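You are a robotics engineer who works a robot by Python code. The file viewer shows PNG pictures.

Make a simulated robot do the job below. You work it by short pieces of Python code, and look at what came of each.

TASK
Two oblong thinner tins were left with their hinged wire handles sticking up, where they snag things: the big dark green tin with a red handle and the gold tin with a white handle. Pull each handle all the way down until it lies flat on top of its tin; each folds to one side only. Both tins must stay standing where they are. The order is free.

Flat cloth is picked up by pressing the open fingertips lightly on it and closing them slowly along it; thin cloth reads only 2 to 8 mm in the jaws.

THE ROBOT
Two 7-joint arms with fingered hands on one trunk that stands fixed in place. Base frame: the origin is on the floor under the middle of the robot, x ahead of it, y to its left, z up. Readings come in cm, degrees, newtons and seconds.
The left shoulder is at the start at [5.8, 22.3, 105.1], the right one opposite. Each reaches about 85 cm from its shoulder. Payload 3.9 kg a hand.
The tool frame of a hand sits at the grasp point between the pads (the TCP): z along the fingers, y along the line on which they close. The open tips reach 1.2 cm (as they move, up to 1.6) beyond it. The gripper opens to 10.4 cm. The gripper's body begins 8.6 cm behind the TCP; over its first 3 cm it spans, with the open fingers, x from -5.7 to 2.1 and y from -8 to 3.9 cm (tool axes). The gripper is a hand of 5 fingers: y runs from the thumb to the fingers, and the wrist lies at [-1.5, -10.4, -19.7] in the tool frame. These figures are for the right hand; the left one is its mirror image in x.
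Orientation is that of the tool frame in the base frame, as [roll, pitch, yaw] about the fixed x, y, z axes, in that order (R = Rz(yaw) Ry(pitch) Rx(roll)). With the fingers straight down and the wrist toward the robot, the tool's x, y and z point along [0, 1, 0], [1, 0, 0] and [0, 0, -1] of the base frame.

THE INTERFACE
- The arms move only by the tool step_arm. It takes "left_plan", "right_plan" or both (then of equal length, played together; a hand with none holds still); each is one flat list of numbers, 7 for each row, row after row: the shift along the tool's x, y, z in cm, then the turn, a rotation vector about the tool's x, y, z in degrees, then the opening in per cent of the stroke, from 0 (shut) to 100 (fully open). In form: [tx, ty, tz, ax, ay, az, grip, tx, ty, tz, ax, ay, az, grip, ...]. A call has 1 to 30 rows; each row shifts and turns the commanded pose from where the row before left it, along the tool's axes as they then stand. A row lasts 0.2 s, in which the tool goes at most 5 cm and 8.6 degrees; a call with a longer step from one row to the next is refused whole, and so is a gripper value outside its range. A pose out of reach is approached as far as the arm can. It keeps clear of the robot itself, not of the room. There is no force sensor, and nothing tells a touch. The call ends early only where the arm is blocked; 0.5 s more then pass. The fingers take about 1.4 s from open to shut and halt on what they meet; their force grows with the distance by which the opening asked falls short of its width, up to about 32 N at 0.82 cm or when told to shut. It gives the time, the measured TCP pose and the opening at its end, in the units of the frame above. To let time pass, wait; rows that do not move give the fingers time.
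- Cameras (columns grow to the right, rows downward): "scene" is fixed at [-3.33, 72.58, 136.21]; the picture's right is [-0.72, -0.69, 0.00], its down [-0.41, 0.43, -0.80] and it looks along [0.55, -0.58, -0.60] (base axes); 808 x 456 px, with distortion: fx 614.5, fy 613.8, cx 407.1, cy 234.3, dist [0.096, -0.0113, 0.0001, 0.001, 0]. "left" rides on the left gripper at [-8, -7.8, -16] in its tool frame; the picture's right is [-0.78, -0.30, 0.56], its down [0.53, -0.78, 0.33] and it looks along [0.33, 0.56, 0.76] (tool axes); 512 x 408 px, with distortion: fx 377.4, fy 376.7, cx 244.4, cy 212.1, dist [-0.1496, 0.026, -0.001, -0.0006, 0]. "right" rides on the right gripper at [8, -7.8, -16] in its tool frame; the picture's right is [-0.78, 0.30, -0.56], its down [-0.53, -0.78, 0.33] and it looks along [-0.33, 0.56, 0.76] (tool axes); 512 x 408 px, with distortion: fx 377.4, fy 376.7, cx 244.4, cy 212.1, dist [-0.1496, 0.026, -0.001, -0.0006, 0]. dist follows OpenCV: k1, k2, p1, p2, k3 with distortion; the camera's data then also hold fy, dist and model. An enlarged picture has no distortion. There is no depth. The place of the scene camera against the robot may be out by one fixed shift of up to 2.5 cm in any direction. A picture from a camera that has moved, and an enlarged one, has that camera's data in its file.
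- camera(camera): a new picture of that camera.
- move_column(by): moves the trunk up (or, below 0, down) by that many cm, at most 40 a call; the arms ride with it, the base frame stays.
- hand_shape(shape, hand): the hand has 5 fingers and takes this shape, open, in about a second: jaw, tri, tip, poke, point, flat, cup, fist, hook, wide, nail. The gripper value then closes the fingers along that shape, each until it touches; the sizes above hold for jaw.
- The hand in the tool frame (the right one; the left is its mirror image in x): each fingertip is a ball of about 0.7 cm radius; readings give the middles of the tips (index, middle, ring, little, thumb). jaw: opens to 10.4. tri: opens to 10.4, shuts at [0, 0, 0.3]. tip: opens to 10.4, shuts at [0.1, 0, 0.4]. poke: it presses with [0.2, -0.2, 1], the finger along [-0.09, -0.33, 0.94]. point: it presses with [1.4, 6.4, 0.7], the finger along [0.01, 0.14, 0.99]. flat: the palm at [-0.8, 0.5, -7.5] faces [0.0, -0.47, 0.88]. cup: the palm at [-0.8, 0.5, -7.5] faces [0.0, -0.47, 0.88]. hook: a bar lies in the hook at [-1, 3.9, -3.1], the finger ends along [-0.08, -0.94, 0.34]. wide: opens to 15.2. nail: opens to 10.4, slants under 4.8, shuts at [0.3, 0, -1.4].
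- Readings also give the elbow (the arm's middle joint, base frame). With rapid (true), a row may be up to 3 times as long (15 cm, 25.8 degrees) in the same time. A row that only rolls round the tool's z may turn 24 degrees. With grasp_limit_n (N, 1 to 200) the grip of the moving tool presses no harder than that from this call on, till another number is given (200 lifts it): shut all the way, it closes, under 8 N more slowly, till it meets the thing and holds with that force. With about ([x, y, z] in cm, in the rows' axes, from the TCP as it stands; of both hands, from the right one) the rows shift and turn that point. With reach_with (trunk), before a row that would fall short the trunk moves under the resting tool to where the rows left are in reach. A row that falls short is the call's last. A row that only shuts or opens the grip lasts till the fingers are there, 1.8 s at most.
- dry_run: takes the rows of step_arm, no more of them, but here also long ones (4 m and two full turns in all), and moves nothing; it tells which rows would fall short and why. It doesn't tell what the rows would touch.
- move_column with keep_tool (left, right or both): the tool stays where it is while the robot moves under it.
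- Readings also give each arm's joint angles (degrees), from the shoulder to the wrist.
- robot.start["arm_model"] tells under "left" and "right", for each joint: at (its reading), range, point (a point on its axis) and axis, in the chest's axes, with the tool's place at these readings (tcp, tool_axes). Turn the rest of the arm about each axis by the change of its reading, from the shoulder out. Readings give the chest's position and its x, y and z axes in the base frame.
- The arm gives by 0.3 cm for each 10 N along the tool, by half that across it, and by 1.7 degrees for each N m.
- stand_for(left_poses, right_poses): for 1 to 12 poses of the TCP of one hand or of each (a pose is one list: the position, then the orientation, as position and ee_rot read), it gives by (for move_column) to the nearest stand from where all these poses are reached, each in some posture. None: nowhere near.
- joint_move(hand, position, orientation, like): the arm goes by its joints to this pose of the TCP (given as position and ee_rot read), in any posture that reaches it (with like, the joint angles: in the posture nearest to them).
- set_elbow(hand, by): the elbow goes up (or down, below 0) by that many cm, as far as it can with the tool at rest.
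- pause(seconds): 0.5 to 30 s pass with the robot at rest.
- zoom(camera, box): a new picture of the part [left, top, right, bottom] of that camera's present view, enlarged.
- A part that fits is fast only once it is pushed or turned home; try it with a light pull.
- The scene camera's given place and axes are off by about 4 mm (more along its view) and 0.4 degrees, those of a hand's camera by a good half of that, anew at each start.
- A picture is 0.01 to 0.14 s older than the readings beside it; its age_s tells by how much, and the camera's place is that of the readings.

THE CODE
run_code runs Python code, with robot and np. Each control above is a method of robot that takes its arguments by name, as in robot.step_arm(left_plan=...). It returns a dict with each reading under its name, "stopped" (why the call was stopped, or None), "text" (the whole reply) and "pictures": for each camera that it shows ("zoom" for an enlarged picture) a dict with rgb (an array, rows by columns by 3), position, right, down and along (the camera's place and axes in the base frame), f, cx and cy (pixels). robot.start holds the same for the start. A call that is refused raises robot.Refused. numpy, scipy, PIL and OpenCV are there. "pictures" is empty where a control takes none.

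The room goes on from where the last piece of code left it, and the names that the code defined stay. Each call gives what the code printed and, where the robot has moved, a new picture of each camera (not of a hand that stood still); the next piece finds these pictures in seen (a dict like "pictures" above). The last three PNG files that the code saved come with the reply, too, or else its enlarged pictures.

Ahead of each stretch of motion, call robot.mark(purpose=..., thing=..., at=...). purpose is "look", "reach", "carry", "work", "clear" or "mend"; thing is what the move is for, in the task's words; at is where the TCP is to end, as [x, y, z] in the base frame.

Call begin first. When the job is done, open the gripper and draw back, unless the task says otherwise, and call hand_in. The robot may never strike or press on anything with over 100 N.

Request:
begin()

```text
The code runs in /workdir/runs/start0.
clock: 0.0
left_position: [35.66, 48.72, 99.05]
left_ee_rot: [-179.9, 0.0, 89.9]
left_gripper_width: 10.36
left_shape: jaw
left_fingertips: [[-0.64, 5.74, 0.31], [1.07, 5.86, 0.4], [2.81, 5.99, -0.06], [4.33, 5.62, -1.86], [-0.07, -5.87, 0.14]]
left_joint angles: [9.4, 69.4, 49.6, 116.6, 79.7, -106.5, 10.7]
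left_elbow: [6.95, 53.57, 95.07]
right_position: [47.63, 5.46, 102.69]
right_ee_rot: [-179.9, 0.1, 90.0]
right_gripper_width: 10.32
right_shape: jaw
right_fingertips: [[0.64, 5.8, 0.35], [-1.07, 5.87, 0.49], [-2.77, 5.8, 0.05], [-4.31, 5.68, -1.87], [0.01, -5.84, 0.17]]
right_joint angles: [114.2, 8.8, -73.8, 98.4, -110.7, 104.7, -96.2]
right_elbow: [37.07, -25.4, 113.86]
trunk travel left (down, up): [-17.5, 21.6]
chest position: [1.89, 0.18, 105.74]
chest axes: [[0.9858, -0.0006, -0.1677], [0.0002, 1.0, -0.0023], [0.1677, 0.0022, 0.9858]]
at 0 s; pictures: scene, right, left
```

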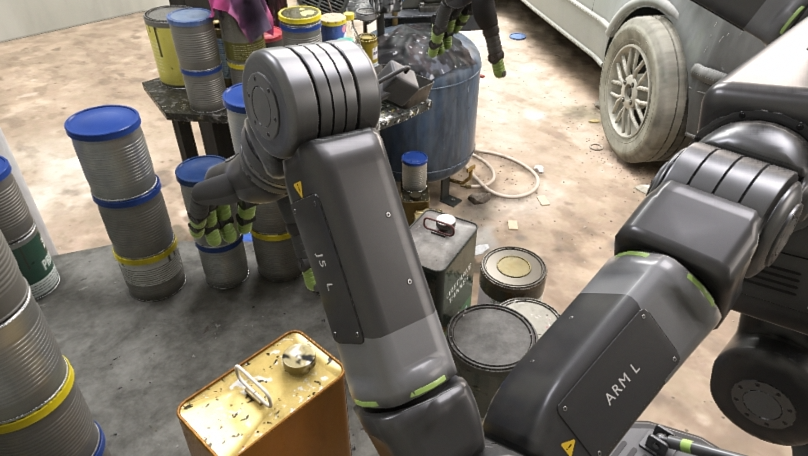

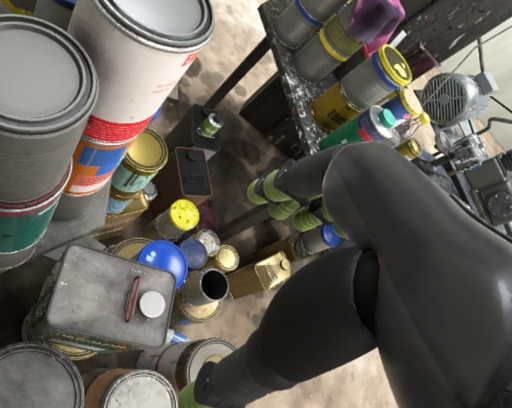

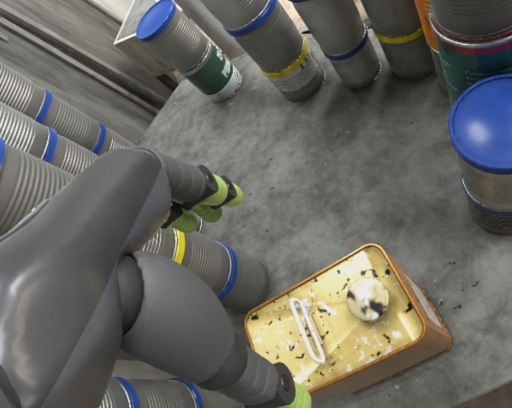

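```python
from PIL import Image
import json
print({k:(v if k!='pictures' else None) for k,v in robot.start.items() if k not in ('text',)})
for c,p in robot.start['pictures'].items():
    print(c,{k:v for k,v in p.items() if k!='rgb'})
Z={}
Z['sg']=robot.zoom(camera='scene',box=[200,320,340,425])['pictures']['zoom']
Z['lg']=robot.zoom(camera='left',box=[260,255,400,375])['pictures']['zoom']
Z['sr']=robot.zoom(camera='scene',box=[400,195,490,265])['pictures']['zoom']
Z['rr']=robot.zoom(camera='right',box=[90,255,190,345])['pictures']['zoom']
for k,p in Z.items():
    print(k,p['rgb'].shape,{a:b for a,b in p.items() if a!='rgb'})
    Image.fromarray(p['rgb']).save(f'z_{k}.png')
```

```text
{'stopped': None, 'clock': 0.0, 'left_position': [35.66, 48.72, 99.05], 'left_ee_rot': [-179.9, 0.0, 89.9], 'left_gripper_width': 10.36, 'left_shape': 'jaw', 'left_fingertips': [[-0.64, 5.74, 0.31], [1.07, 5.86, 0.4], [2.81, 5.99, -0.06], [4.33, 5.62, -1.86], [-0.07, -5.87, 0.14]], 'left_joint angles': [9.4, 69.4, 49.6, 116.6, 79.7, -106.5, 10.7], 'left_elbow': [6.95, 53.57, 95.07], 'right_position': [47.63, 5.46, 102.69], 'right_ee_rot': [-179.9, 0.1, 90.0], 'right_gripper_width': 10.32, 'right_shape': 'jaw', 'right_fingertips': [[0.64, 5.8, 0.35], [-1.07, 5.87, 0.49], [-2.77, 5.8, 0.05], [-4.31, 5.68, -1.87], [0.01, -5.84, 0.17]], 'right_joint angles': [114.2, 8.8, -73.8, 98.4, -110.7, 104.7, -96.2], 'right_elbow': [37.07, -25.4, 113.86], 'trunk travel left (down, up)': [-17.5, 21.6], 'chest position': [1.89, 0.18, 105.74], 'chest axes': [[0.9858, -0.0006, -0.1677], [0.0002, 1.0, -0.0023], [0.1677, 0.0022, 0.9858]], 'pictures': None, 'arm_model': {'left': {'at': [9.41, 69.44, 49.63, 116.55, 79.67, -106.47, 10.66], 'range': [[-66.0, 170.0], [-23.0, 147.0], [-147.0, 147.0], [2.0, 144.0],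 [-164.0, 164.0], [-115.0, 115.0], [-172.0, 172.0]], 'point': [[3.87, 15.11, 0.08], [3.86, 22.06, 0.1], [4.43, 31.27, -3.29], [6.79, 53.29, -9.56], [11.62, 53.46, -0.94], [20.68, 49.73, 17.14], [24.68, 49.75, 13.36]], 'axis': [[0.0004, -1.0, -0.0023], [0.9864, 0.0, 0.1645], [-0.0574, -0.9371, 0.3442], [0.8514, -0.226, -0.4733], [-0.4407, 0.1811, -0.8792], [-0.1272, -0.9822, -0.1385], [-0.7272, -0.0026, 0.6864]], 'slides': [False, False, False, False, False, False, False], 'tcp': [34.29, 48.3, -0.56], 'tool_axes': [[0.0002, 1.0, 0.004], [0.9858, -0.0009, 0.1677], [0.1677, 0.0039, -0.9858]]}, 'right': {'at': [114.2, 8.78, -73.8, 98.38, -110.74, 104.72, -96.22], 'range': [[-66.0, 170.0], [-23.0, 147.0], [-147.0, 147.0], [2.0, 144.0], [-164.0, 164.0], [-115.0, 115.0], [-172.0, 172.0]], 'point': [[3.88, -15.6, 0.01], [3.88, -22.55, 0.0], [12.74, -24.05, 3.98], [33.44, -25.67, 13.92], [34.13, -16.4, 17.28], [31.81, 3.35, 22.5], [35.81, 3.37, 18.73]], 'axis': [[0.0004, -1.0, -0.0023], [0.4109, 0.0022, -0.9117], [0.9011, -0.1532, 0.4057], [-0.4333, -0.2778, 0.8574], [-0.1128, 0.9605, 0.2542], [-0.6827, 0.1109, -0.7222], [0.7269, 0.0027, -0.6868]], 'slides': [False, False, False, False, False, False, False], 'tcp': [45.41, 4.92, 4.81], 'tool_axes': [[-0.0002, 1.0, 0.0037], [0.9859, -0.0004, 0.1672], [0.1672, 0.0037, -0.9859]]}}}
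scene {'position': array([ -3.33,  72.58, 136.21]), 'right': array([-0.7244, -0.6894,  0.    ]), 'down': array([-0.4117,  0.4326, -0.8021]), 'along': array([ 0.5529, -0.581 , -0.5972]), 'f': 614.5, 'cx': 407.1, 'cy': 234.3, 'fy': 613.8, 'dist': array([ 0.096 , -0.0113,  0.0001,  0.001 ,  0.    ]), 'model': 'radial', 'age_s': 0.028}
right {'position': array([ 39.7 ,  13.29, 118.71]), 'right': array([ 0.2978, -0.7748,  0.5578]), 'down': array([-0.777 , -0.5361, -0.3299]), 'along': array([ 0.5547, -0.3351, -0.7616]), 'f': 377.4, 'cx': 244.4, 'cy': 212.1, 'fy': 376.7, 'dist': array([-0.1496,  0.026 , -0.001 , -0.0006,  0.    ]), 'model': 'radial', 'age_s': 0.041}
left {'position': array([ 28.03,  40.74, 115.06]), 'right': array([-0.2969, -0.7761, -0.5564]), 'down': array([-0.7763,  0.5354, -0.3327]), 'along': array([ 0.5561,  0.3332, -0.7614]), 'f': 377.4, 'cx': 244.4, 'cy': 212.1, 'fy': 376.7, 'dist': array([-0.1496,  0.026 , -0.001 , -0.0006,  0.    ]), 'model': 'radial', 'age_s': 0.024}
sg (455, 808, 3) {'position': array([ -3.33,  72.58, 136.21]), 'right': array([-0.7244, -0.6894,  0.    ]), 'down': array([-0.4117,  0.4326, -0.8021]), 'along': array([ 0.5529, -0.581 , -0.5972]), 'f': 2683.4, 'cx': 996.2, 'cy': -370.3, 'age_s': 0.028}
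lg (410, 512, 3) {'position': array([ 28.03,  40.74, 115.06]), 'right': array([-0.2969, -0.7761, -0.5564]), 'down': array([-0.7763,  0.5354, -0.3327]), 'along': array([ 0.5561,  0.3332, -0.7614]), 'f': 1187.4, 'cx': -28.5, 'cy': -135.6, 'age_s': 0.024}
sr (455, 808, 3) {'position': array([ -3.33,  72.58, 136.21]), 'right': array([-0.7244, -0.6894,  0.    ]), 'down': array([-0.4117,  0.4326, -0.8021]), 'along': array([ 0.5529, -0.581 , -0.5972]), 'f': 3995.4, 'cx': 158.1, 'cy': 255.5, 'age_s': 0.028}
rr (410, 512, 3) {'position': array([ 39.7 ,  13.29, 118.71]), 'right': array([ 0.2978, -0.7748,  0.5578]), 'down': array([-0.777 , -0.5361, -0.3299]), 'along': array([ 0.5547, -0.3351, -0.7616]), 'f': 1603.4, 'cx': 715.5, 'cy': -183.5, 'age_s': 0.041}
at 0 s; pictures: z_lg.png, z_sr.png, z_rr.png
```

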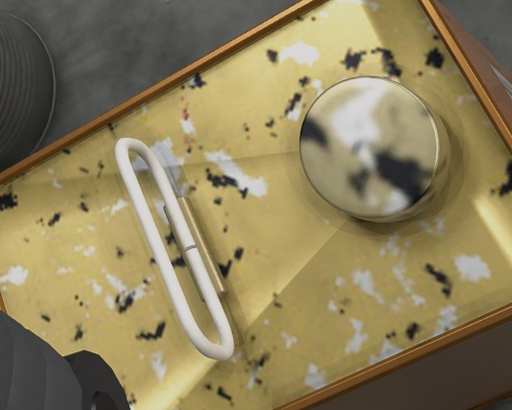

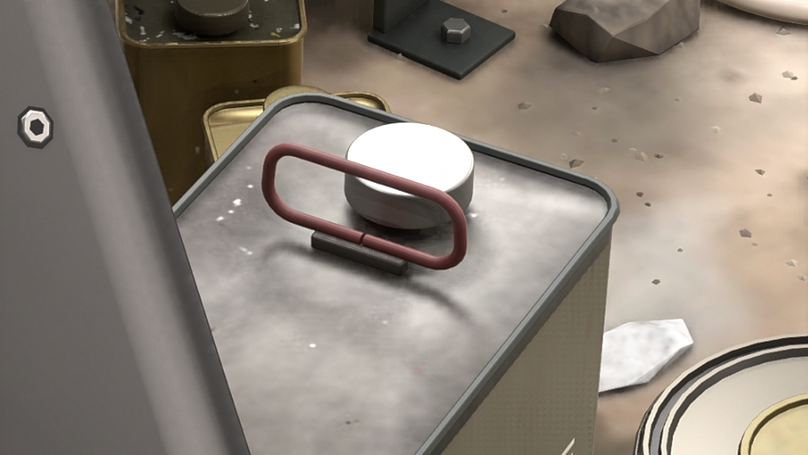

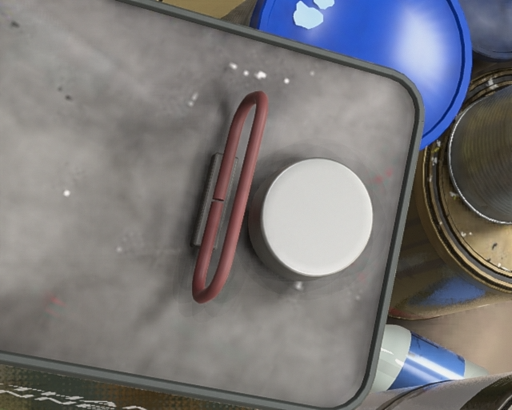

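View /workdir/runs/start0/z_sg.png

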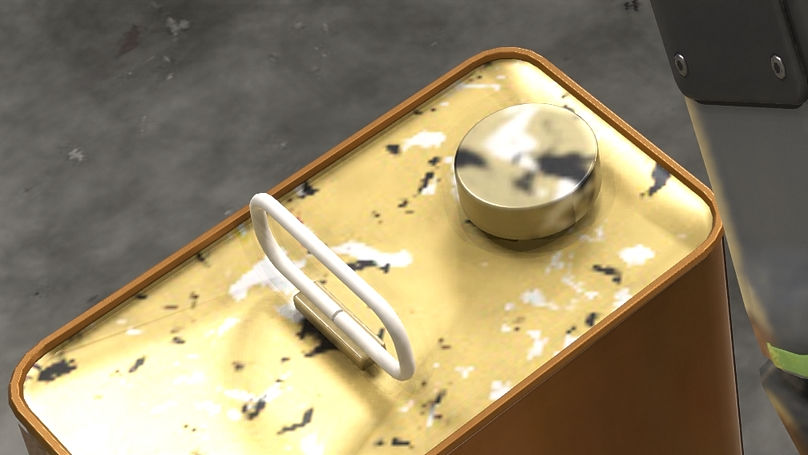

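```python
import cv2
S0=robot.start['pictures']
def ray(p,u,v):
    if 'dist' in p and p.get('dist') is not None:
        K=np.array([[p['f'],0,p['cx']],[0,p.get('fy',p['f']),p['cy']],[0,0,1]])
        x,y=cv2.undistortPoints(np.array([[[u,v]]],float),K,np.array(p['dist']))[0,0]
    else:
        x=(u-p['cx'])/p['f']; y=(v-p['cy'])/p['f']
    d=x*np.array(p['right'])+y*np.array(p['down'])+np.array(p['along'])
    return np.array(p['position'],float),d/np.linalg.norm(d)
def proj(p,X):
    X=np.atleast_2d(np.array(X,float))-np.array(p['position'])
    c=np.stack([X@p['right'],X@p['down'],X@p['along']],1)
    if 'dist' in p and p.get('dist') is not None:
        K=np.array([[p['f'],0,p['cx']],[0,p.get('fy',p['f']),p['cy']],[0,0,1]])
        return cv2.projectPoints(c,np.zeros(3),np.zeros(3),K,np.array(p['dist']))[0][:,0]
    return np.stack([p['cx']+p['f']*c[:,0]/c[:,2],p['cy']+p['f']*c[:,1]/c[:,2]],1)
def tri(rs):
    A=np.zeros((3,3));b=np.zeros(3)
    for o,d in rs:
        M=np.eye(3)-np.outer(d,d);A+=M;b+=M@o
    X=np.linalg.solve(A,b)
    return X,[np.linalg.norm(np.cross(X-o,d)) for o,d in rs]
def onz(p,u,v,z):
    o,d=ray(p,u,v);return o+d*(z-o[2])/d[2]
for n,a,b in [('gold seam',('sg',338,313),('lg',190,247)),('gold cap',('sg',526,155),('lg',369,146)),('red seam',('sr',362,239),('rr',218,200)),('red cap',('sr',409,157),('rr',317,217))]:
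    print(n,tri([ray(Z[a[0]],*a[1:]),ray(Z[b[0]],*b[1:])]))
Z['sh']=robot.zoom(camera='scene',box=[170,170,330,300])['pictures']['zoom']
Z['sh2']=robot.zoom(camera='scene',box=[400,0,540,90])['pictures']['zoom']
Z['lg2']=robot.zoom(camera='left',box=[270,290,355,365])['pictures']['zoom']
for k in ['sh','sh2','lg2']:
    Image.fromarray(Z[k]['rgb']).save(f'z_{k}.png')
```

```text
gold seam (array([36.59724671, 52.73393365, 84.16646052]), [np.float64(0.6663115855652002), np.float64(0.6663115855651912)])
gold cap (array([36.47400173, 46.96006057, 85.29701782]), [np.float64(0.6448784584255997), np.float64(0.644878458425608)])
red seam (array([53.7762817 ,  3.03390283, 69.79367556]), [np.float64(0.8855128407384699), np.float64(0.885512840738455)])
red cap (array([54.36357025,  0.37824929, 70.97560586]), [np.float64(0.9012069312580535), np.float64(0.901206931258065)])
at 0 s; pictures: z_sh.png, z_sh2.png, z_lg2.png
```

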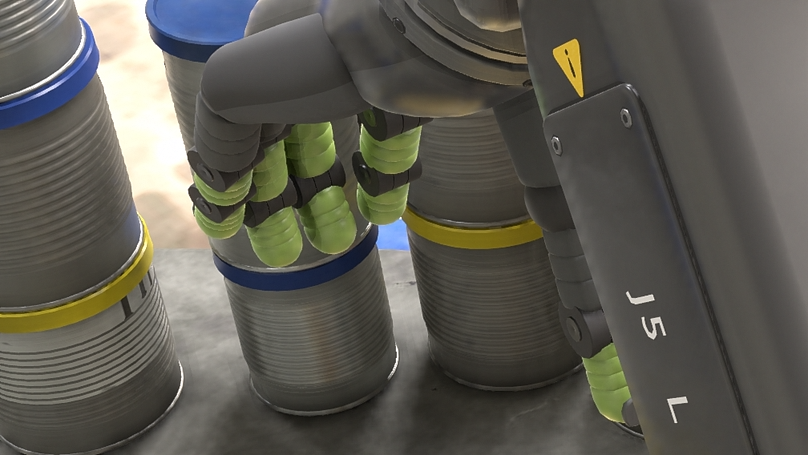

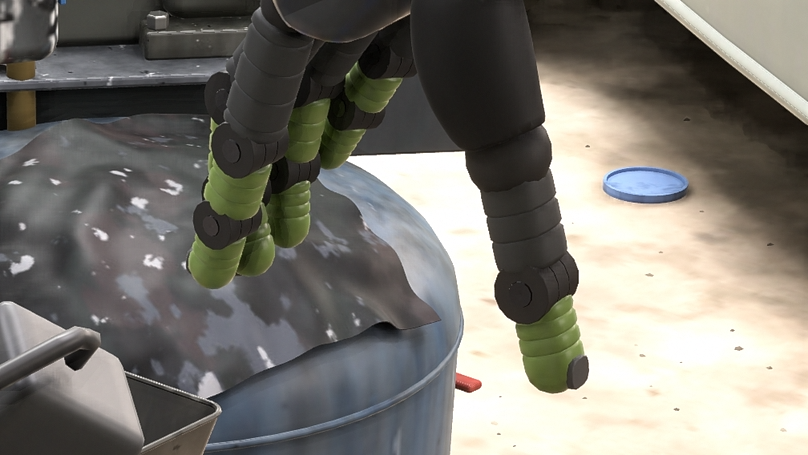

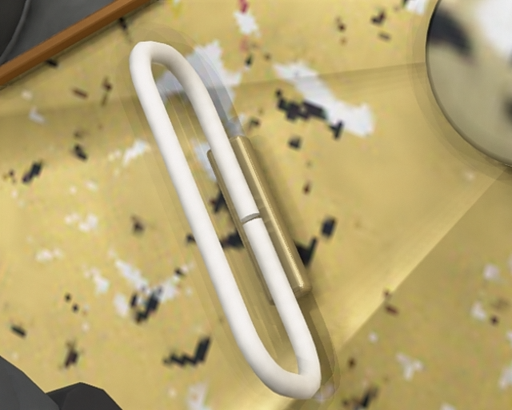

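```python
from scipy.spatial.transform import Rotation as Rot
from PIL import ImageDraw
def Rm(e): return Rot.from_euler('xyz',e,degrees=True).as_matrix()
def tips(st,h):
    return np.array(st[h+'_position'])+np.array(st[h+'_fingertips'])@Rm(st[h+'_ee_rot']).T
st=robot.start
for h,k in [('left','sh'),('right','sh2')]:
    T=tips(st,h); uv=proj(Z[k],T); print(h,T.round(2),uv.round(1))
    im=Image.fromarray(Z[k]['rgb']);d=ImageDraw.Draw(im)
    for i,(u,v) in enumerate(uv):
        r=0.7*Z[k]['f']/((T[i]-Z[k]['position'])@Z[k]['along'])
        d.ellipse([u-r,v-r,u+r,v+r],outline='red');d.text((u,v),str(i),fill='red')
    im.save(f'o_{k}.png')
```

```text
left [[ 41.4   48.07  98.73]
 [ 41.52  49.78  98.64]
 [ 41.65  51.52  99.1 ]
 [ 41.29  53.04 100.9 ]
 [ 29.79  48.66  98.92]] [[404.8 261.8]
 [351.8 289.5]
 [292.4 302.7]
 [238.  281.7]
 [652.6 459.6]]
right [[ 53.43   6.1  102.33]
 [ 53.5    4.39 102.19]
 [ 53.43   2.69 102.63]
 [ 53.31   1.15 104.56]
 [ 41.79   5.47 102.53]] [[249.  317.1]
 [286.  305. ]
 [326.5 275.1]
 [366.8 197.5]
 [594.8 416.7]]
at 0 s; pictures: o_sh.png, o_sh2.png
```

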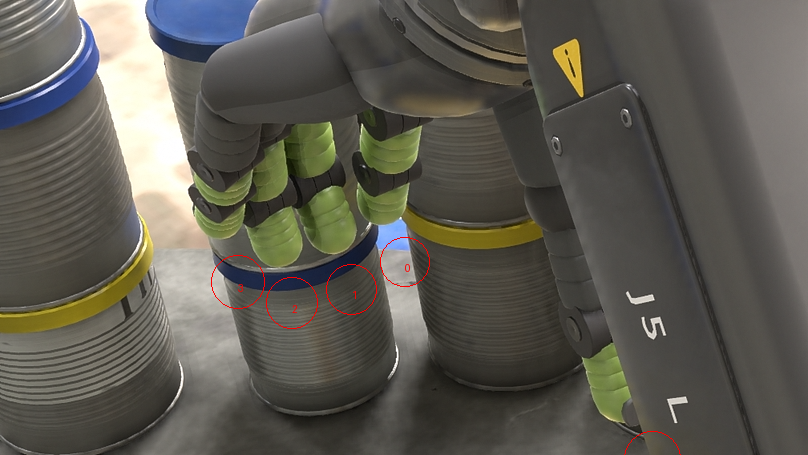

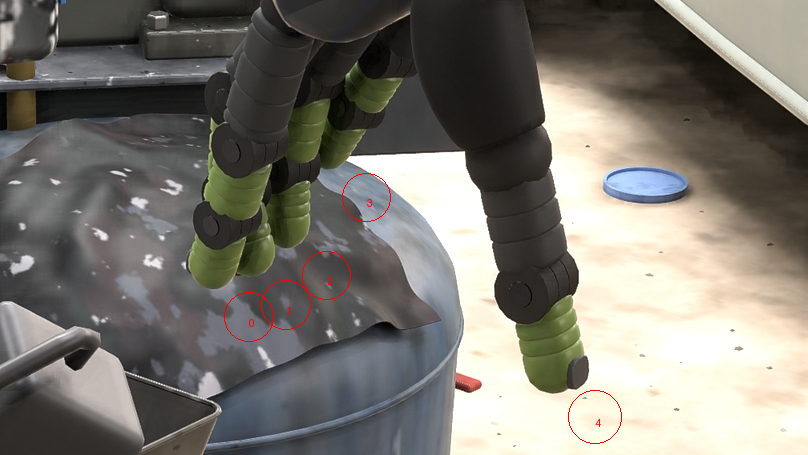

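```python
from scipy.optimize import least_squares
obsL=np.array([(381,201),(331,229),(276,242),(219,216),(618,397)],float)
obsR=np.array([(213,265),(251,252),(289,224),(335,147),(552,364)],float)
TL=tips(st,'left');TR=tips(st,'right')
def adj(p,c):
    q=dict(p);R=Rot.from_rotvec(np.radians(c[3:6])).as_matrix()
    q['position']=np.array(p['position'])+c[:3]
    for k in('right','down','along'): q[k]=R@np.array(p[k])
    return q
pairs=[(('sg',338,313),('lg',190,247)),(('sg',526,155),('lg',369,146)),(('sr',362,239),('rr',218,200)),(('sr',409,157),('rr',317,217)),
 (('sg',637,254),('lg',472,267)),(('sg',424,140),('lg',297,53)),(('sg',657,179),('lg',506,175)),(('sg',254,409),('lg',127,300)),(('sr',312,345),('rr',66,193)),(('sr',237,203),('rr',261,75))]
def res(x):
    cs,cl,cr=x[:6],x[6:12],x[12:18]
    r=[]
    r+=list(((proj(adj(Z['sh'],cs),TL)-obsL)/5).ravel())
    r+=list(((proj(adj(Z['sh2'],cs),TR)-obsR)/5).ravel())
    for a,b in pairs:
        pa=adj(Z[a[0]],cs);pb=adj(Z[b[0]],cl if b[0][0]=='l' else cr)
        o1,d1=ray(pa,*a[1:]);o2,d2=ray(pb,*b[1:]);n=np.cross(d1,d2);n/=np.linalg.norm(n)
        r.append((o1-o2)@n/0.06)
    r+=list(cs[:3]/1.5)+list(cs[3:]/0.3)+list(cl[:3]/.17)+list(cl[3:]/.17)+list(cr[:3]/.17)+list(cr[3:]/.17)
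    return np.array(r)
s=least_squares(res,np.zeros(18));print(s.x.round(2),s.fun.round(1))
CS,CL,CR=s.x[:6],s.x[6:12],s.x[12:]
for a,b in pairs:
    print(a,tri([ray(adj(Z[a[0]],CS),*a[1:]),ray(adj(Z[b[0]],CL if b[0][0]=='l' else CR),*b[1:])]))
```

```text
[-1.7   0.76 -0.45  0.03  0.33 -0.08 -0.07 -0.1   0.06 -0.03  0.05 -0.08
  0.14  0.12 -0.02  0.1  -0.11  0.08] [ 0.2  0.4 -0.2  0.  -1.  -0.2 -0.4  0.5  1.1 -1.2  0.1  0.1 -0.1  0.4
  0.4  0.2 -0.8  0.2  0.2 -0.3  0.3  1.3  0.2  1.1  0.2 -0.9 -1.9  0.6
 -0.2 -0.7 -1.1  0.5 -0.3  0.1  1.1 -0.3 -0.4 -0.6  0.3 -0.2  0.3 -0.5
  0.8  0.7 -0.1  0.6 -0.6  0.5]
('sg', 338, 313) (array([36.58157673, 53.06998215, 81.77335234]), [np.float64(0.010450201714921684), np.float64(0.010450201714938484)])
('sg', 526, 155) (array([36.59201047, 46.96825036, 82.64409595]), [np.float64(0.04048400983483314), np.float64(0.04048400983484331)])
('sr', 362, 239) (array([54.05552024,  2.15066167, 67.02426001]), [np.float64(0.005193368199269121), np.float64(0.005193368199286767)])
('sr', 409, 157) (array([54.73919623, -0.69812467, 68.11618446]), [np.float64(0.03392364937490096), np.float64(0.0339236493749129)])
('sg', 637, 254) (array([33.08319761, 46.3669551 , 81.11260799]), [np.float64(0.005553814279113724), np.float64(0.005553814279119901)])
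('sg', 424, 140) (array([40.2642503 , 47.80678764, 81.12668992]), [np.float64(0.025535367820324003), np.float64(0.02553536782032467)])
('sg', 657, 179) (array([34.66604056, 44.40022425, 81.15749925]), [np.float64(0.05634018414944771), np.float64(0.056340184149445006)])
('sg', 254, 409) (array([36.26561477, 55.90276919, 80.95130797]), [np.float64(0.019259810955204196), np.float64(0.01925981095519618)])
('sr', 312, 345) (array([52.28996484,  6.28888618, 66.45458286]), [np.float64(0.007399124748223878), np.float64(0.007399124748232397)])
('sr', 237, 203) (array([58.51975656,  2.63612364, 66.31367328]), [np.float64(0.02046817344186558), np.float64(0.020468173441870987)])
at 0 s; pictures: none, as the robot has not moved
```

```python
def cal(k): return adj(Z[k],{'s':CS,'l':CL,'r':CR}[k[0]])
def loop(x,n=400):
    cx,cy,cz,yaw,tilt,w,h,r=x
    a=np.array([np.cos(np.radians(yaw)),np.sin(np.radians(yaw)),0]);nn=np.cross([0,0,1],a)
    up=np.cos(np.radians(tilt))*np.array([0,0,1])+np.sin(np.radians(tilt))*nn
    P=[]
    for (sx,zc,t0) in [(1,r,-90),(1,h-r,0),(-1,h-r,90),(-1,r,180)]:
        for t in np.radians(np.linspace(t0,t0+90,20)):
            P.append((sx*(w/2-r)+r*np.cos(t),zc+r*np.sin(t)))
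    P.append(P[0]);P=np.array(P)
    return np.array([cx,cy,cz])+P[:,:1]*a+P[:,1:]*up
def pd(poly,pts):
    A=poly[:-1];B=poly[1:];D=B-A
    out=[]
    for p in pts:
        t=np.clip(((p-A)*D).sum(1)/((D*D).sum(1)+1e-9),0,1)
        out.append(np.min(np.linalg.norm(A+t[:,None]*D-p,axis=1)))
    return np.array(out)
G={'sg':[(260,200),(300,235),(350,277),(388,315),(403,345),(404,372),(375,349),(338,313),(290,273),(266,245),(257,215)],
   'lg2':[(148,50),(141,75),(165,140),(200,225),(240,320),(265,367),(298,387),(308,360),(290,310),(251,217),(215,128),(185,75)]}
Rr={'sr':[(285,150),(330,162),(380,177),(435,196),(458,218),(459,245),(440,263),(400,251),(362,239),(320,226),(283,211),(268,187),(270,162)],
    'rr':[(256,96),(261,110),(251,160),(238,215),(225,265),(212,290),(201,295),(200,275),(208,240),(218,200),(229,155),(240,115)]}
fits={}
for nm,D,x0,seam in [('gold',G,[36.6,53.1,81.8,0,0,7,2.7,1],[('sg',338,313),('lg2',251,217)]),('red',Rr,[54,2.15,67,10,0,7,2.7,1],[('sr',362,239),('rr',218,200)])]:
    def f(x):
        r=[pd(proj(cal(k),loop(x)),np.array(v,float)) for k,v in D.items()]
        r+=[proj(cal(k),x[:3])[0]-[u,v] for k,u,v in seam]
        return np.concatenate(r)
    s=least_squares(f,x0);fits[nm]=s.x;print(nm,s.x.round(2),np.abs(s.fun).max())
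# tin outlines
for uv in [(510,47),(722,222),(12,400),(250,212),(600,330)]: print('gold rim',onz(cal('sg'),*uv,81.4).round(1))
pl=adj(S0['left'],CL);pr=adj(S0['right'],CR);ps=adj(S0['scene'],CS)
for uv in [(375,244),(424,335),(245,317),(310,393)]: print('gold rim L',onz(pl,*uv,81.4).round(1))
for uv in [(70,246),(174,275),(160,347),(45,325)]: print('green rim R',onz(pr,*uv,66.7).round(1))
for uv in [(130,3),(400,80),(425,115),(372,380),(340,408),(0,358)]: print('green rim rr',onz(cal('rr'),*uv,66.7).round(1))
for k,p in [('scene',ps),('left',pl),('right',pr)]:
    Image.fromarray(S0[k]['rgb']).resize((S0[k]['rgb'].shape[1]*2,S0[k]['rgb'].shape[0]*2),Image.LANCZOS).save(f'big_{k}.png')
```

```text
gold [36.6  53.08 81.7   0.4   0.75  6.17  2.33  0.92] 2.444078321445935
red [54.08  2.16 67.02 14.19 -0.95  6.16  2.33  0.93] 1.070068499333729
gold rim [41.1 44.2 81.4]
gold rim [32.1 44.3 81.4]
gold rim [40.4 60.  81.4]
gold rim [41.3 52.6 81.4]
gold rim [31.7 48.7 81.4]
gold rim L [41.1 44.2 81.4]
gold rim L [32.  44.3 81.4]
gold rim L [41.2 59.6 81.4]
gold rim L [31.6 55.7 81.4]
green rim R [56.6 12.8 66.7]
green rim R [60.7 -2.2 66.7]
green rim R [50.2 -4.7 66.7]
green rim R [46.1 10.3 66.7]
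green rim rr [58.4  7.6 66.7]
green rim rr [60.7 -1.7 66.7]
green rim rr [60.  -3.1 66.7]
green rim rr [51.3 -5.1 66.7]
green rim rr [50.1 -4.5 66.7]
green rim rr [47.3  5.6 66.7]
at 0 s; pictures: big_scene.png, big_left.png, big_right.png
```

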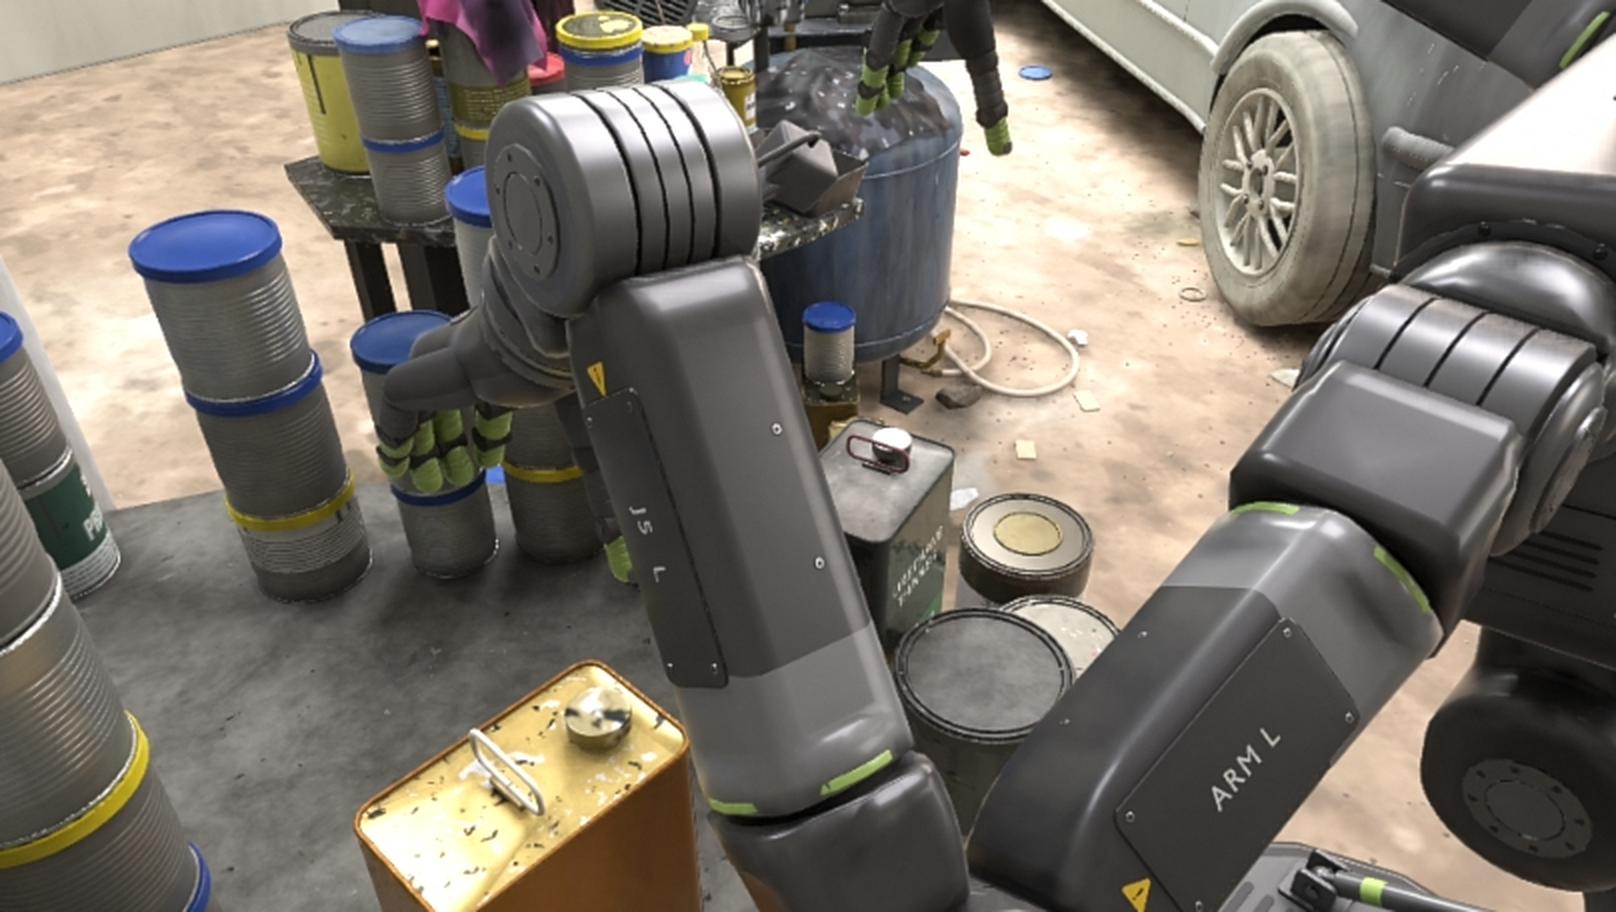

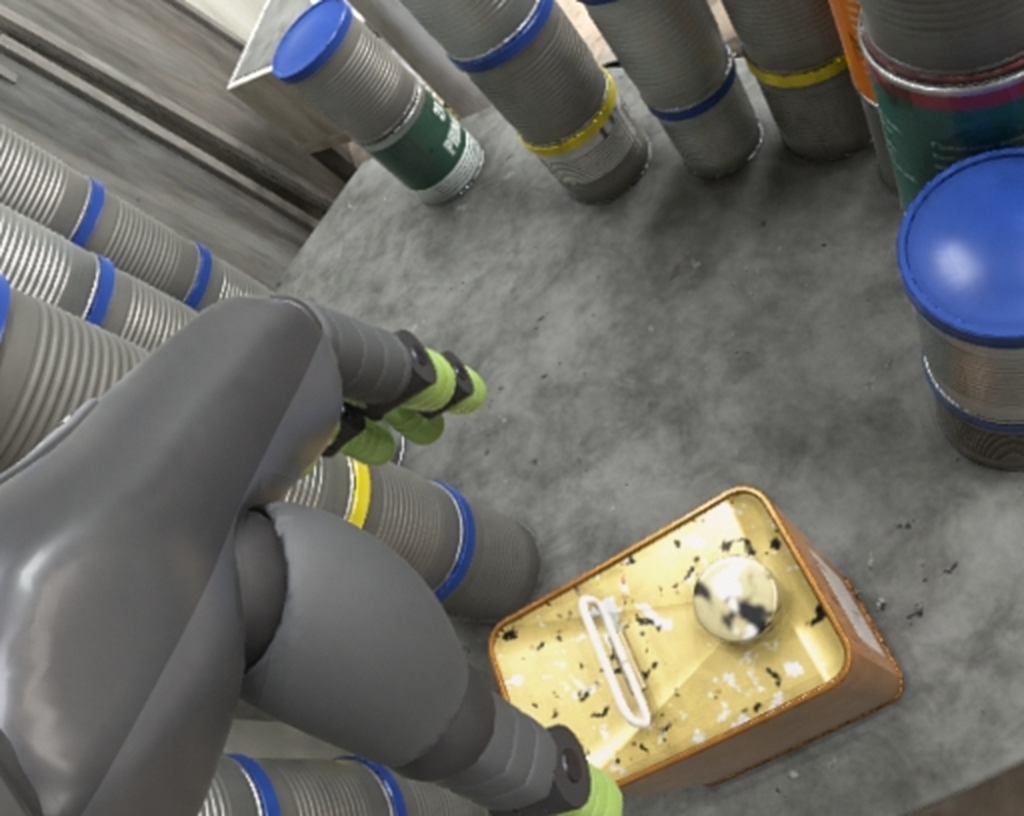

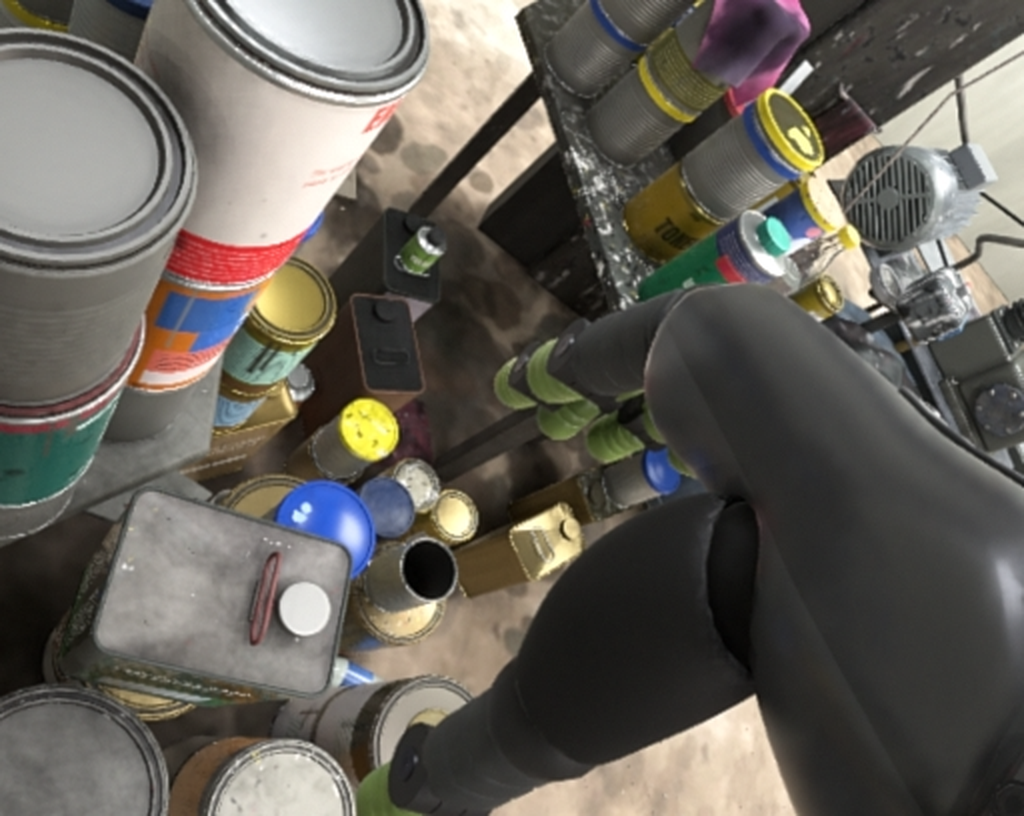

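```python
Z['sg2']=robot.zoom(camera='scene',box=[222,358,288,412])['pictures']['zoom']
Z['sr2']=robot.zoom(camera='scene',box=[415,210,465,244])['pictures']['zoom']
Z['rr2']=robot.zoom(camera='right',box=[110,270,170,328])['pictures']['zoom']
for k in ['sg2','sr2','rr2']:
    Image.fromarray(Z[k]['rgb']).save(f'z_{k}.png')
```

```text
at 0 s; pictures: z_sg2.png, z_sr2.png, z_rr2.png
```

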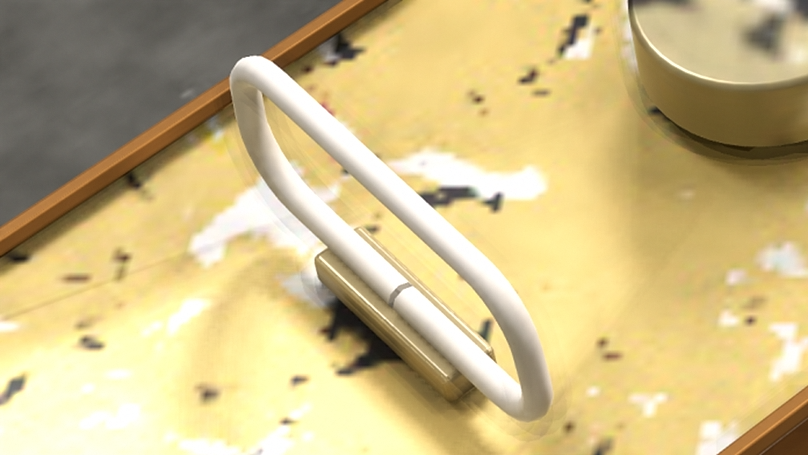

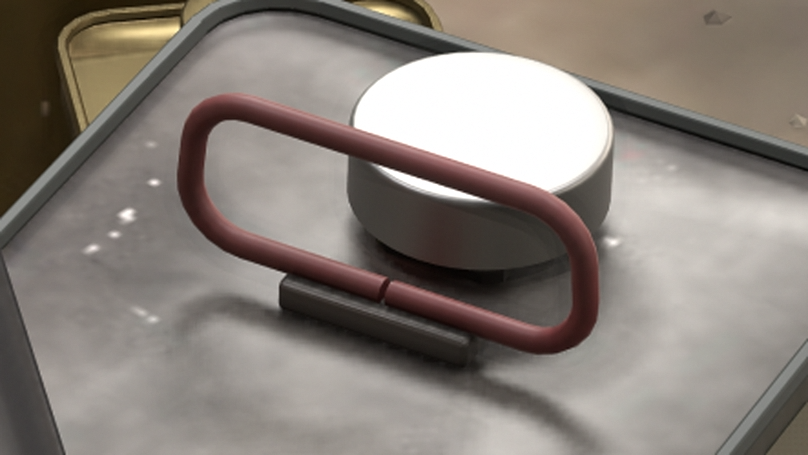

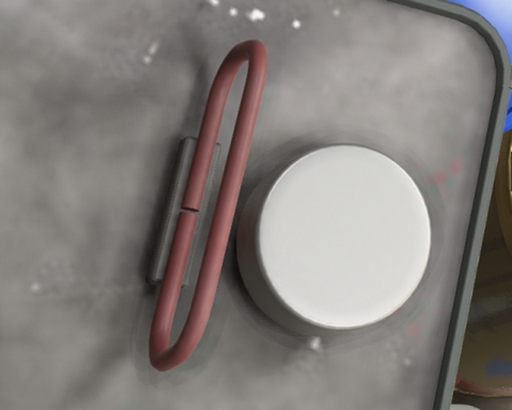

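```python
Z['rb']=robot.zoom(camera='right',box=[160,135,230,205])['pictures']['zoom']
Z['rc']=robot.zoom(camera='right',box=[240,240,305,300])['pictures']['zoom']
Z['lg3']=robot.zoom(camera='left',box=[290,305,335,352])['pictures']['zoom']
for k in ['rb','rc','lg3']:
    Image.fromarray(Z[k]['rgb']).resize((1024,820),Image.LANCZOS).save(f'z_{k}.png')
```

```text
at 0 s; pictures: z_rb.png, z_rc.png, z_lg3.png
```

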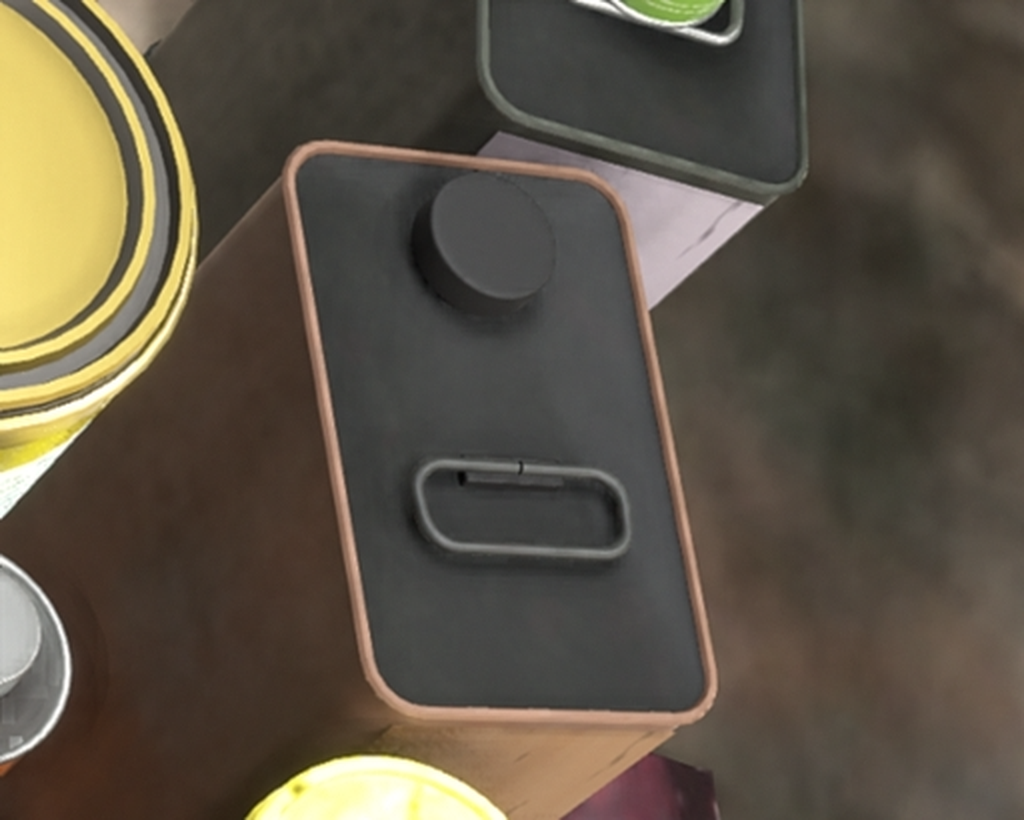

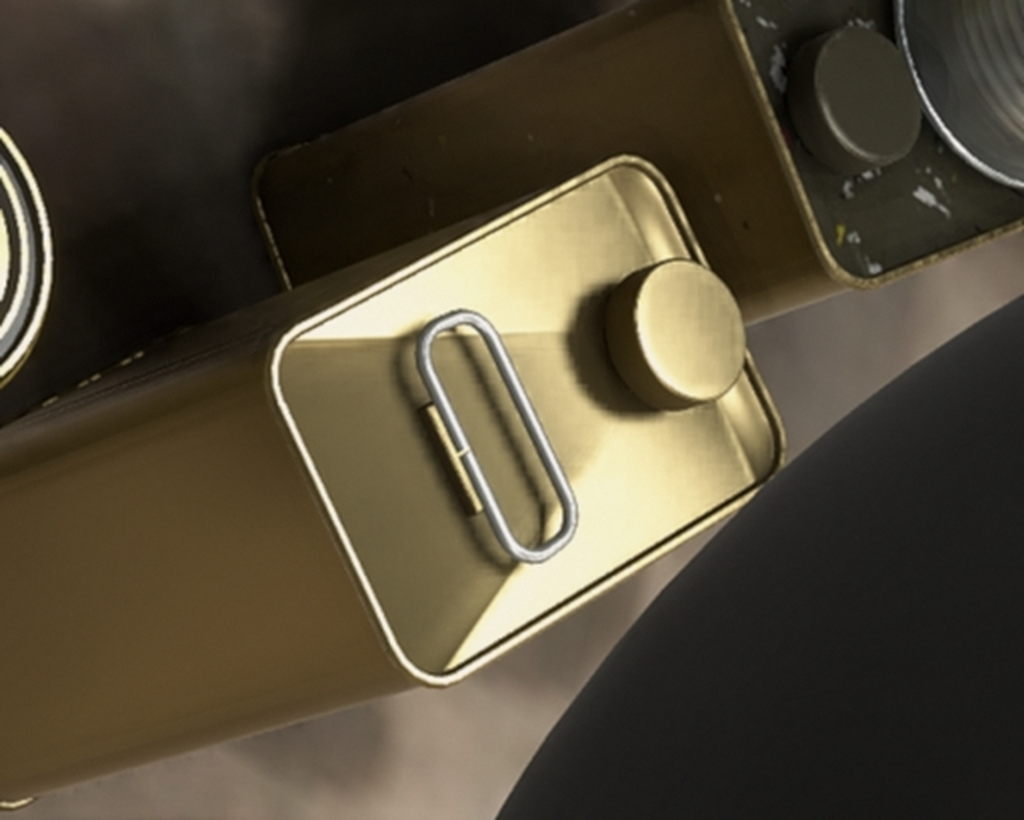

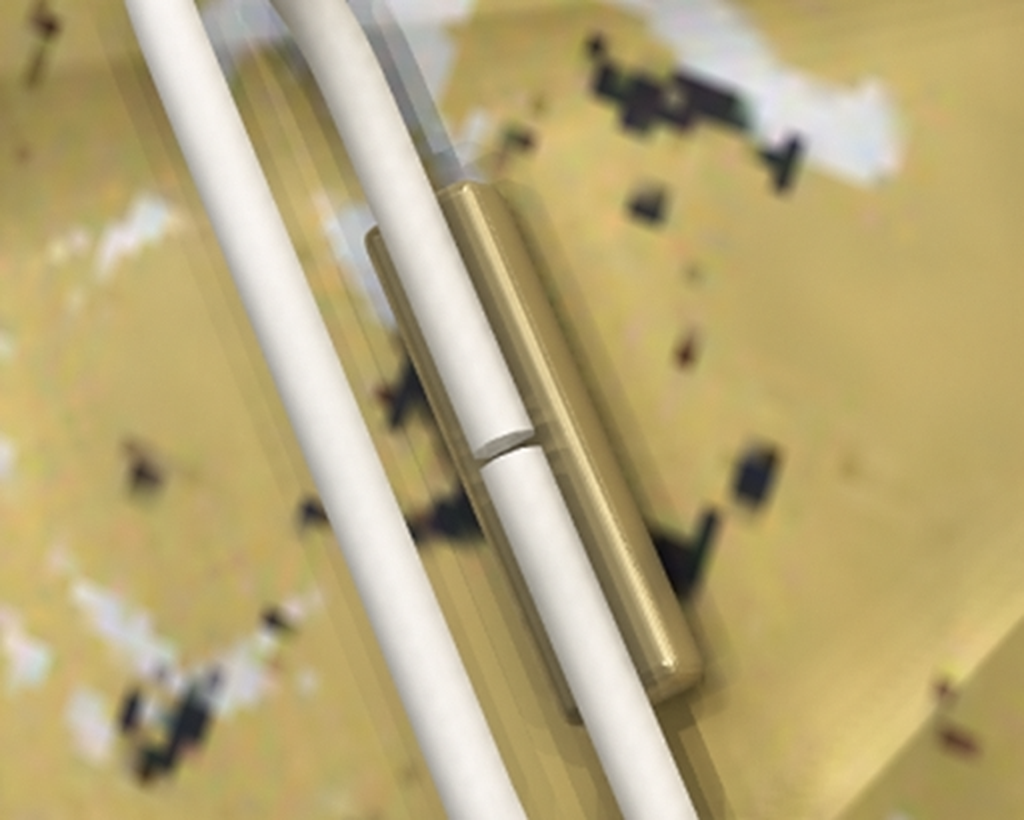

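```python
# table height from the gold tin's bottom corner (below rim corner 32.0,44.3)
for z in [54,56,57,58,60]:
    print(z,proj(pl,[31.9,44.2,z]).round(1)*2)
print('stack base pt',tri([ray(ps,310/2,597/2),ray(pl,600/2,200/2)]))
zt=57
for nm,uv in [('near stack base right',(538,565)),('near base low',(490,618)),('blue can base',(1000,465)),('green stack base',(905,190))]:
    print(nm,onz(pl,uv[0]/2,uv[1]/2,zt).round(1))
def cyl(c,r,z): 
    t=np.linspace(0,2*np.pi,50);return np.stack([c[0]+r*np.cos(t),c[1]+r*np.sin(t),z+0*t],1)
def fitc(obs,x0):
    s=least_squares(lambda x:np.concatenate([pd(proj(p,cyl(x[:2],x[3],x[2])),np.array(v)/2) for p,v in obs]),x0);return s.x.round(1),np.abs(s.fun).max().round(1)
print('yellow ring of left stack',fitc([(ps,[(130,715),(147,760),(120,820),(60,855),(0,865)]),(pl,[(360,462),(367,495),(358,525)])],[45,68,80,5]))
print('blue ring of left stack',fitc([(ps,[(192,845),(208,880),(203,908)]),(pl,[(440,482),(470,520),(465,570),(440,598)])],[45,68,68,5]))
print('red ring of green can',fitc([(pr,[(0,420),(60,415),(115,385),(140,340)]),(pl,[(862,40),(885,80),(950,100),(1020,80)])],[57,24,80,6]))
print('grey lid can low',fitc([(pr,[(0,695),(60,685),(130,710),(165,770),(165,810)]),(ps,[(895,670),(930,620),(985,608),(1045,630),(1072,680),(985,740),(920,718)])],[40,10,62,7]))
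for z in [85,90,95]:
    print(z,'grey top',[onz(pr,u/2,v/2,z).round(1) for u,v in [(0,30),(140,70),(196,170),(130,255),(0,265)]])
    print(z,'white top',[onz(pr,u/2,v/2,z).round(1) for u,v in [(190,0),(260,80),(370,100),(428,40)]])
```

```text
54 [[910.  692.4]]
56 [[907.6 691.4]]
57 [[906.4 691. ]]
58 [[905.  690.4]]
60 [[902.2 689.4]]
stack base pt (array([83.46634866, 44.642378  , 59.81670296]), [np.float64(0.10319234715506774), np.float64(0.10319234715508584)])
near stack base right [54.3 66.4 57. ]
near base low [52.2 72.8 57. ]
blue can base [42.2 30.7 57. ]
green stack base [65.8 22.7 57. ]
yellow ring of left stack (array([-69.4, -20.9,  76.2, 156. ]), np.float64(12.5))
blue ring of left stack (array([ 79.3,  68. , -25.1,  60.8]), np.float64(16.2))
red ring of green can (array([56.2, 21.9, 82. ,  5.2]), np.float64(1.4))
grey lid can low (array([37.1,  6.8, 55.2,  8. ]), np.float64(1.9))
85 grey top [array([67.4, 32.3, 85. ]), array([70.8, 25.8, 85. ]), array([67.3, 19.9, 85. ]), array([60.6, 19.6, 85. ]), array([56.3, 23.7, 85. ])]
85 white top [array([77.9, 27.1, 85. ]), array([75.9, 20.7, 85. ]), array([80.6, 14.9, 85. ]), array([90.2, 14.3, 85. ])]
90 grey top [array([63.3, 29.5, 90. ]), array([66.2, 24. , 90. ]), array([63.2, 19. , 90. ]), array([57.5, 18.7, 90. ]), array([53.9, 22.2, 90. ])]
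90 white top [array([72.2, 25. , 90. ]), array([70.5, 19.6, 90. ]), array([74.6, 14.7, 90. ]), array([82.7, 14.2, 90. ])]
95 grey top [array([59.2, 26.7, 95. ]), array([61.6, 22.1, 95. ]), array([59.2, 18. , 95. ]), array([54.4, 17.8, 95. ]), array([51.4, 20.7, 95. ])]
95 white top [array([66.6, 23. , 95. ]), array([65.2, 18.6, 95. ]), array([68.5, 14.4, 95. ]), array([75.2, 14. , 95. ])]
at 0 s; pictures: none, as the robot has not moved
```

```python
for uv in [(538,565),(490,618),(500,515)]: print('base',onz(pl,uv[0]/2,uv[1]/2,59.8).round(1))
for z in [71,82,93]:
    print(z,[onz(pl,u/2,v/2,z).round(1) for u,v in [(235,757),(272,812),(350,760),(395,812)]])
print('blue can',[onz(pl,u/2,v/2,82).round(1) for u,v in [(1020,150),(900,250),(1000,343)]])
print(robot.stand_for(left_poses=[[30.2,53,84.7,180,0,90],[30.2,57,83.3,180,0,90]],right_poses=[[47.9,0,70,180,0,90],[47.1,3,68.6,180,0,90]])['text'])
```

```text
base [53.  65.2 59.8]
base [51.  71.3 59.8]
base [59.2 66.9 59.8]
71 [array([46.4, 93. , 71. ]), array([40.7, 89.6, 71. ]), array([41.8, 80.3, 71. ]), array([36.9, 77.3, 71. ])]
82 [array([41.8, 80. , 82. ]), array([37.5, 77.4, 82. ]), array([38.3, 70.4, 82. ]), array([34.7, 68.1, 82. ])]
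93 [array([37.2, 66.9, 93. ]), array([34.3, 65.2, 93. ]), array([34.9, 60.5, 93. ]), array([32.4, 59. , 93. ])]
blue can [array([47.8, 25.3, 82. ]), array([46.9, 32.5, 82. ]), array([40.5, 31.9, 82. ])]
by: 0.0
at 0 s; pictures: scene
```

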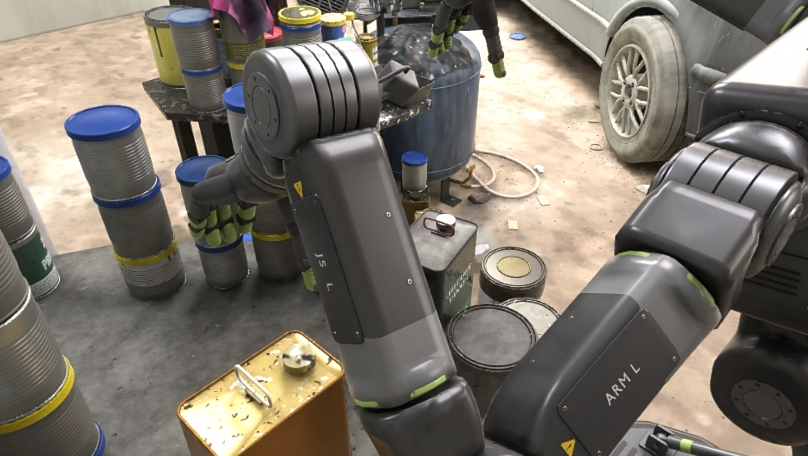

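```python
CMD={h:[np.array(st[h+'_position'],float),Rm([180,0,90])] for h in('left','right')}
def rows(h,poses,grip=100):
    p,R=CMD[h];out=[]
    for q,Q in poses:
        out+=list(R.T@(q-p))+list(np.degrees(Rot.from_matrix(R.T@Q).as_rotvec()))+[grip];p,R=q,Q
    return [float(v) for v in out]
def go(h,poses,grip=100):
    r=robot.step_arm(**{h+'_plan':rows(h,poses,grip)});CMD[h]=[np.array(poses[-1][0]),poses[-1][1]]
    print('stopped',r['stopped'],'t',r['clock'],'cmd',CMD[h][0].round(2),'is',r[h+'_position'],r[h+'_ee_rot'],'tip',tips(r,h)[0].round(2),'elbow',r[h+'_elbow'])
    return r
def ease(n): 
    t=np.arange(1,n+1)/n;return (1-np.cos(np.pi*t))/2
def bez(P,n):
    P=[np.array(p,float) for p in P];out=[]
    for s in ease(n):
        Q=P
        while len(Q)>1: Q=[a*(1-s)+b*s for a,b in zip(Q[:-1],Q[1:])]
        out.append(Q[0])
    return out
R0=Rm([180,0,90]);UP=np.array([0,0,1.])
Hr=fits['red'][:3].copy();yw=np.radians(fits['red'][3]);nr=np.array([-np.sin(yw),np.cos(yw),0])
hover=Hr-1.5*nr+5.5*UP
robot.mark(purpose='reach',thing='red handle of the big dark green tin',at=[float(v) for v in hover-R0@[0.2,-0.2,0.3]])
r=robot.hand_shape(shape='poke',hand='right');print(r['text'])
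ft=np.array(r['right_fingertips'][0]);tgt=hover-R0@ft
p0=CMD['right'][0]
path=[(p,R0) for p in bez([p0,tgt+[0,0,12],tgt],14)]
d=robot.dry_run(right_plan=rows('right',path));print(d['text'])
```

```text
clock: 1.6
left_position: [35.63, 48.73, 99.06]
left_ee_rot: [-179.9, 0.1, 89.9]
left_gripper_width: 10.36
left_shape: jaw
left_fingertips: [[-0.64, 5.74, 0.31], [1.07, 5.86, 0.4], [2.81, 5.99, -0.06], [4.33, 5.62, -1.86], [-0.07, -5.87, 0.14]]
left_joint angles: [9.4, 69.5, 49.6, 116.5, 79.8, -106.5, 10.7]
left_elbow: [6.95, 53.57, 95.07]
right_position: [47.62, 5.48, 102.66]
right_ee_rot: [-179.9, 0.1, 90.0]
right_gripper_width: 0.0
right_shape: poke
right_fingertips: [[0.17, 0.29, 0.34], [-0.88, -0.37, -4.59], [-2.5, -0.78, -5.04], [-3.83, -0.88, -5.56], [1.27, -0.03, -3.66]]
right_joint angles: [114.2, 8.7, -73.8, 98.4, -110.7, 104.8, -96.2]
right_elbow: [37.3, -25.51, 114.23]
trunk travel left (down, up): [-17.5, 21.6]
chest position: [1.89, 0.18, 105.74]
chest axes: [[0.9859, -0.0004, -0.1676], [0.0, 1.0, -0.0023], [0.1676, 0.0023, 0.9859]]
every row is in reach
right fingertips at the last pose, as now bent (base frame): [[54.2, 0.6, 72.6], [53.6, -0.5, 77.5], [53.2, -2.1, 77.9], [53.1, -3.4, 78.5], [54.0, 1.7, 76.6]]
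at 2 s; pictures: scene, right
```

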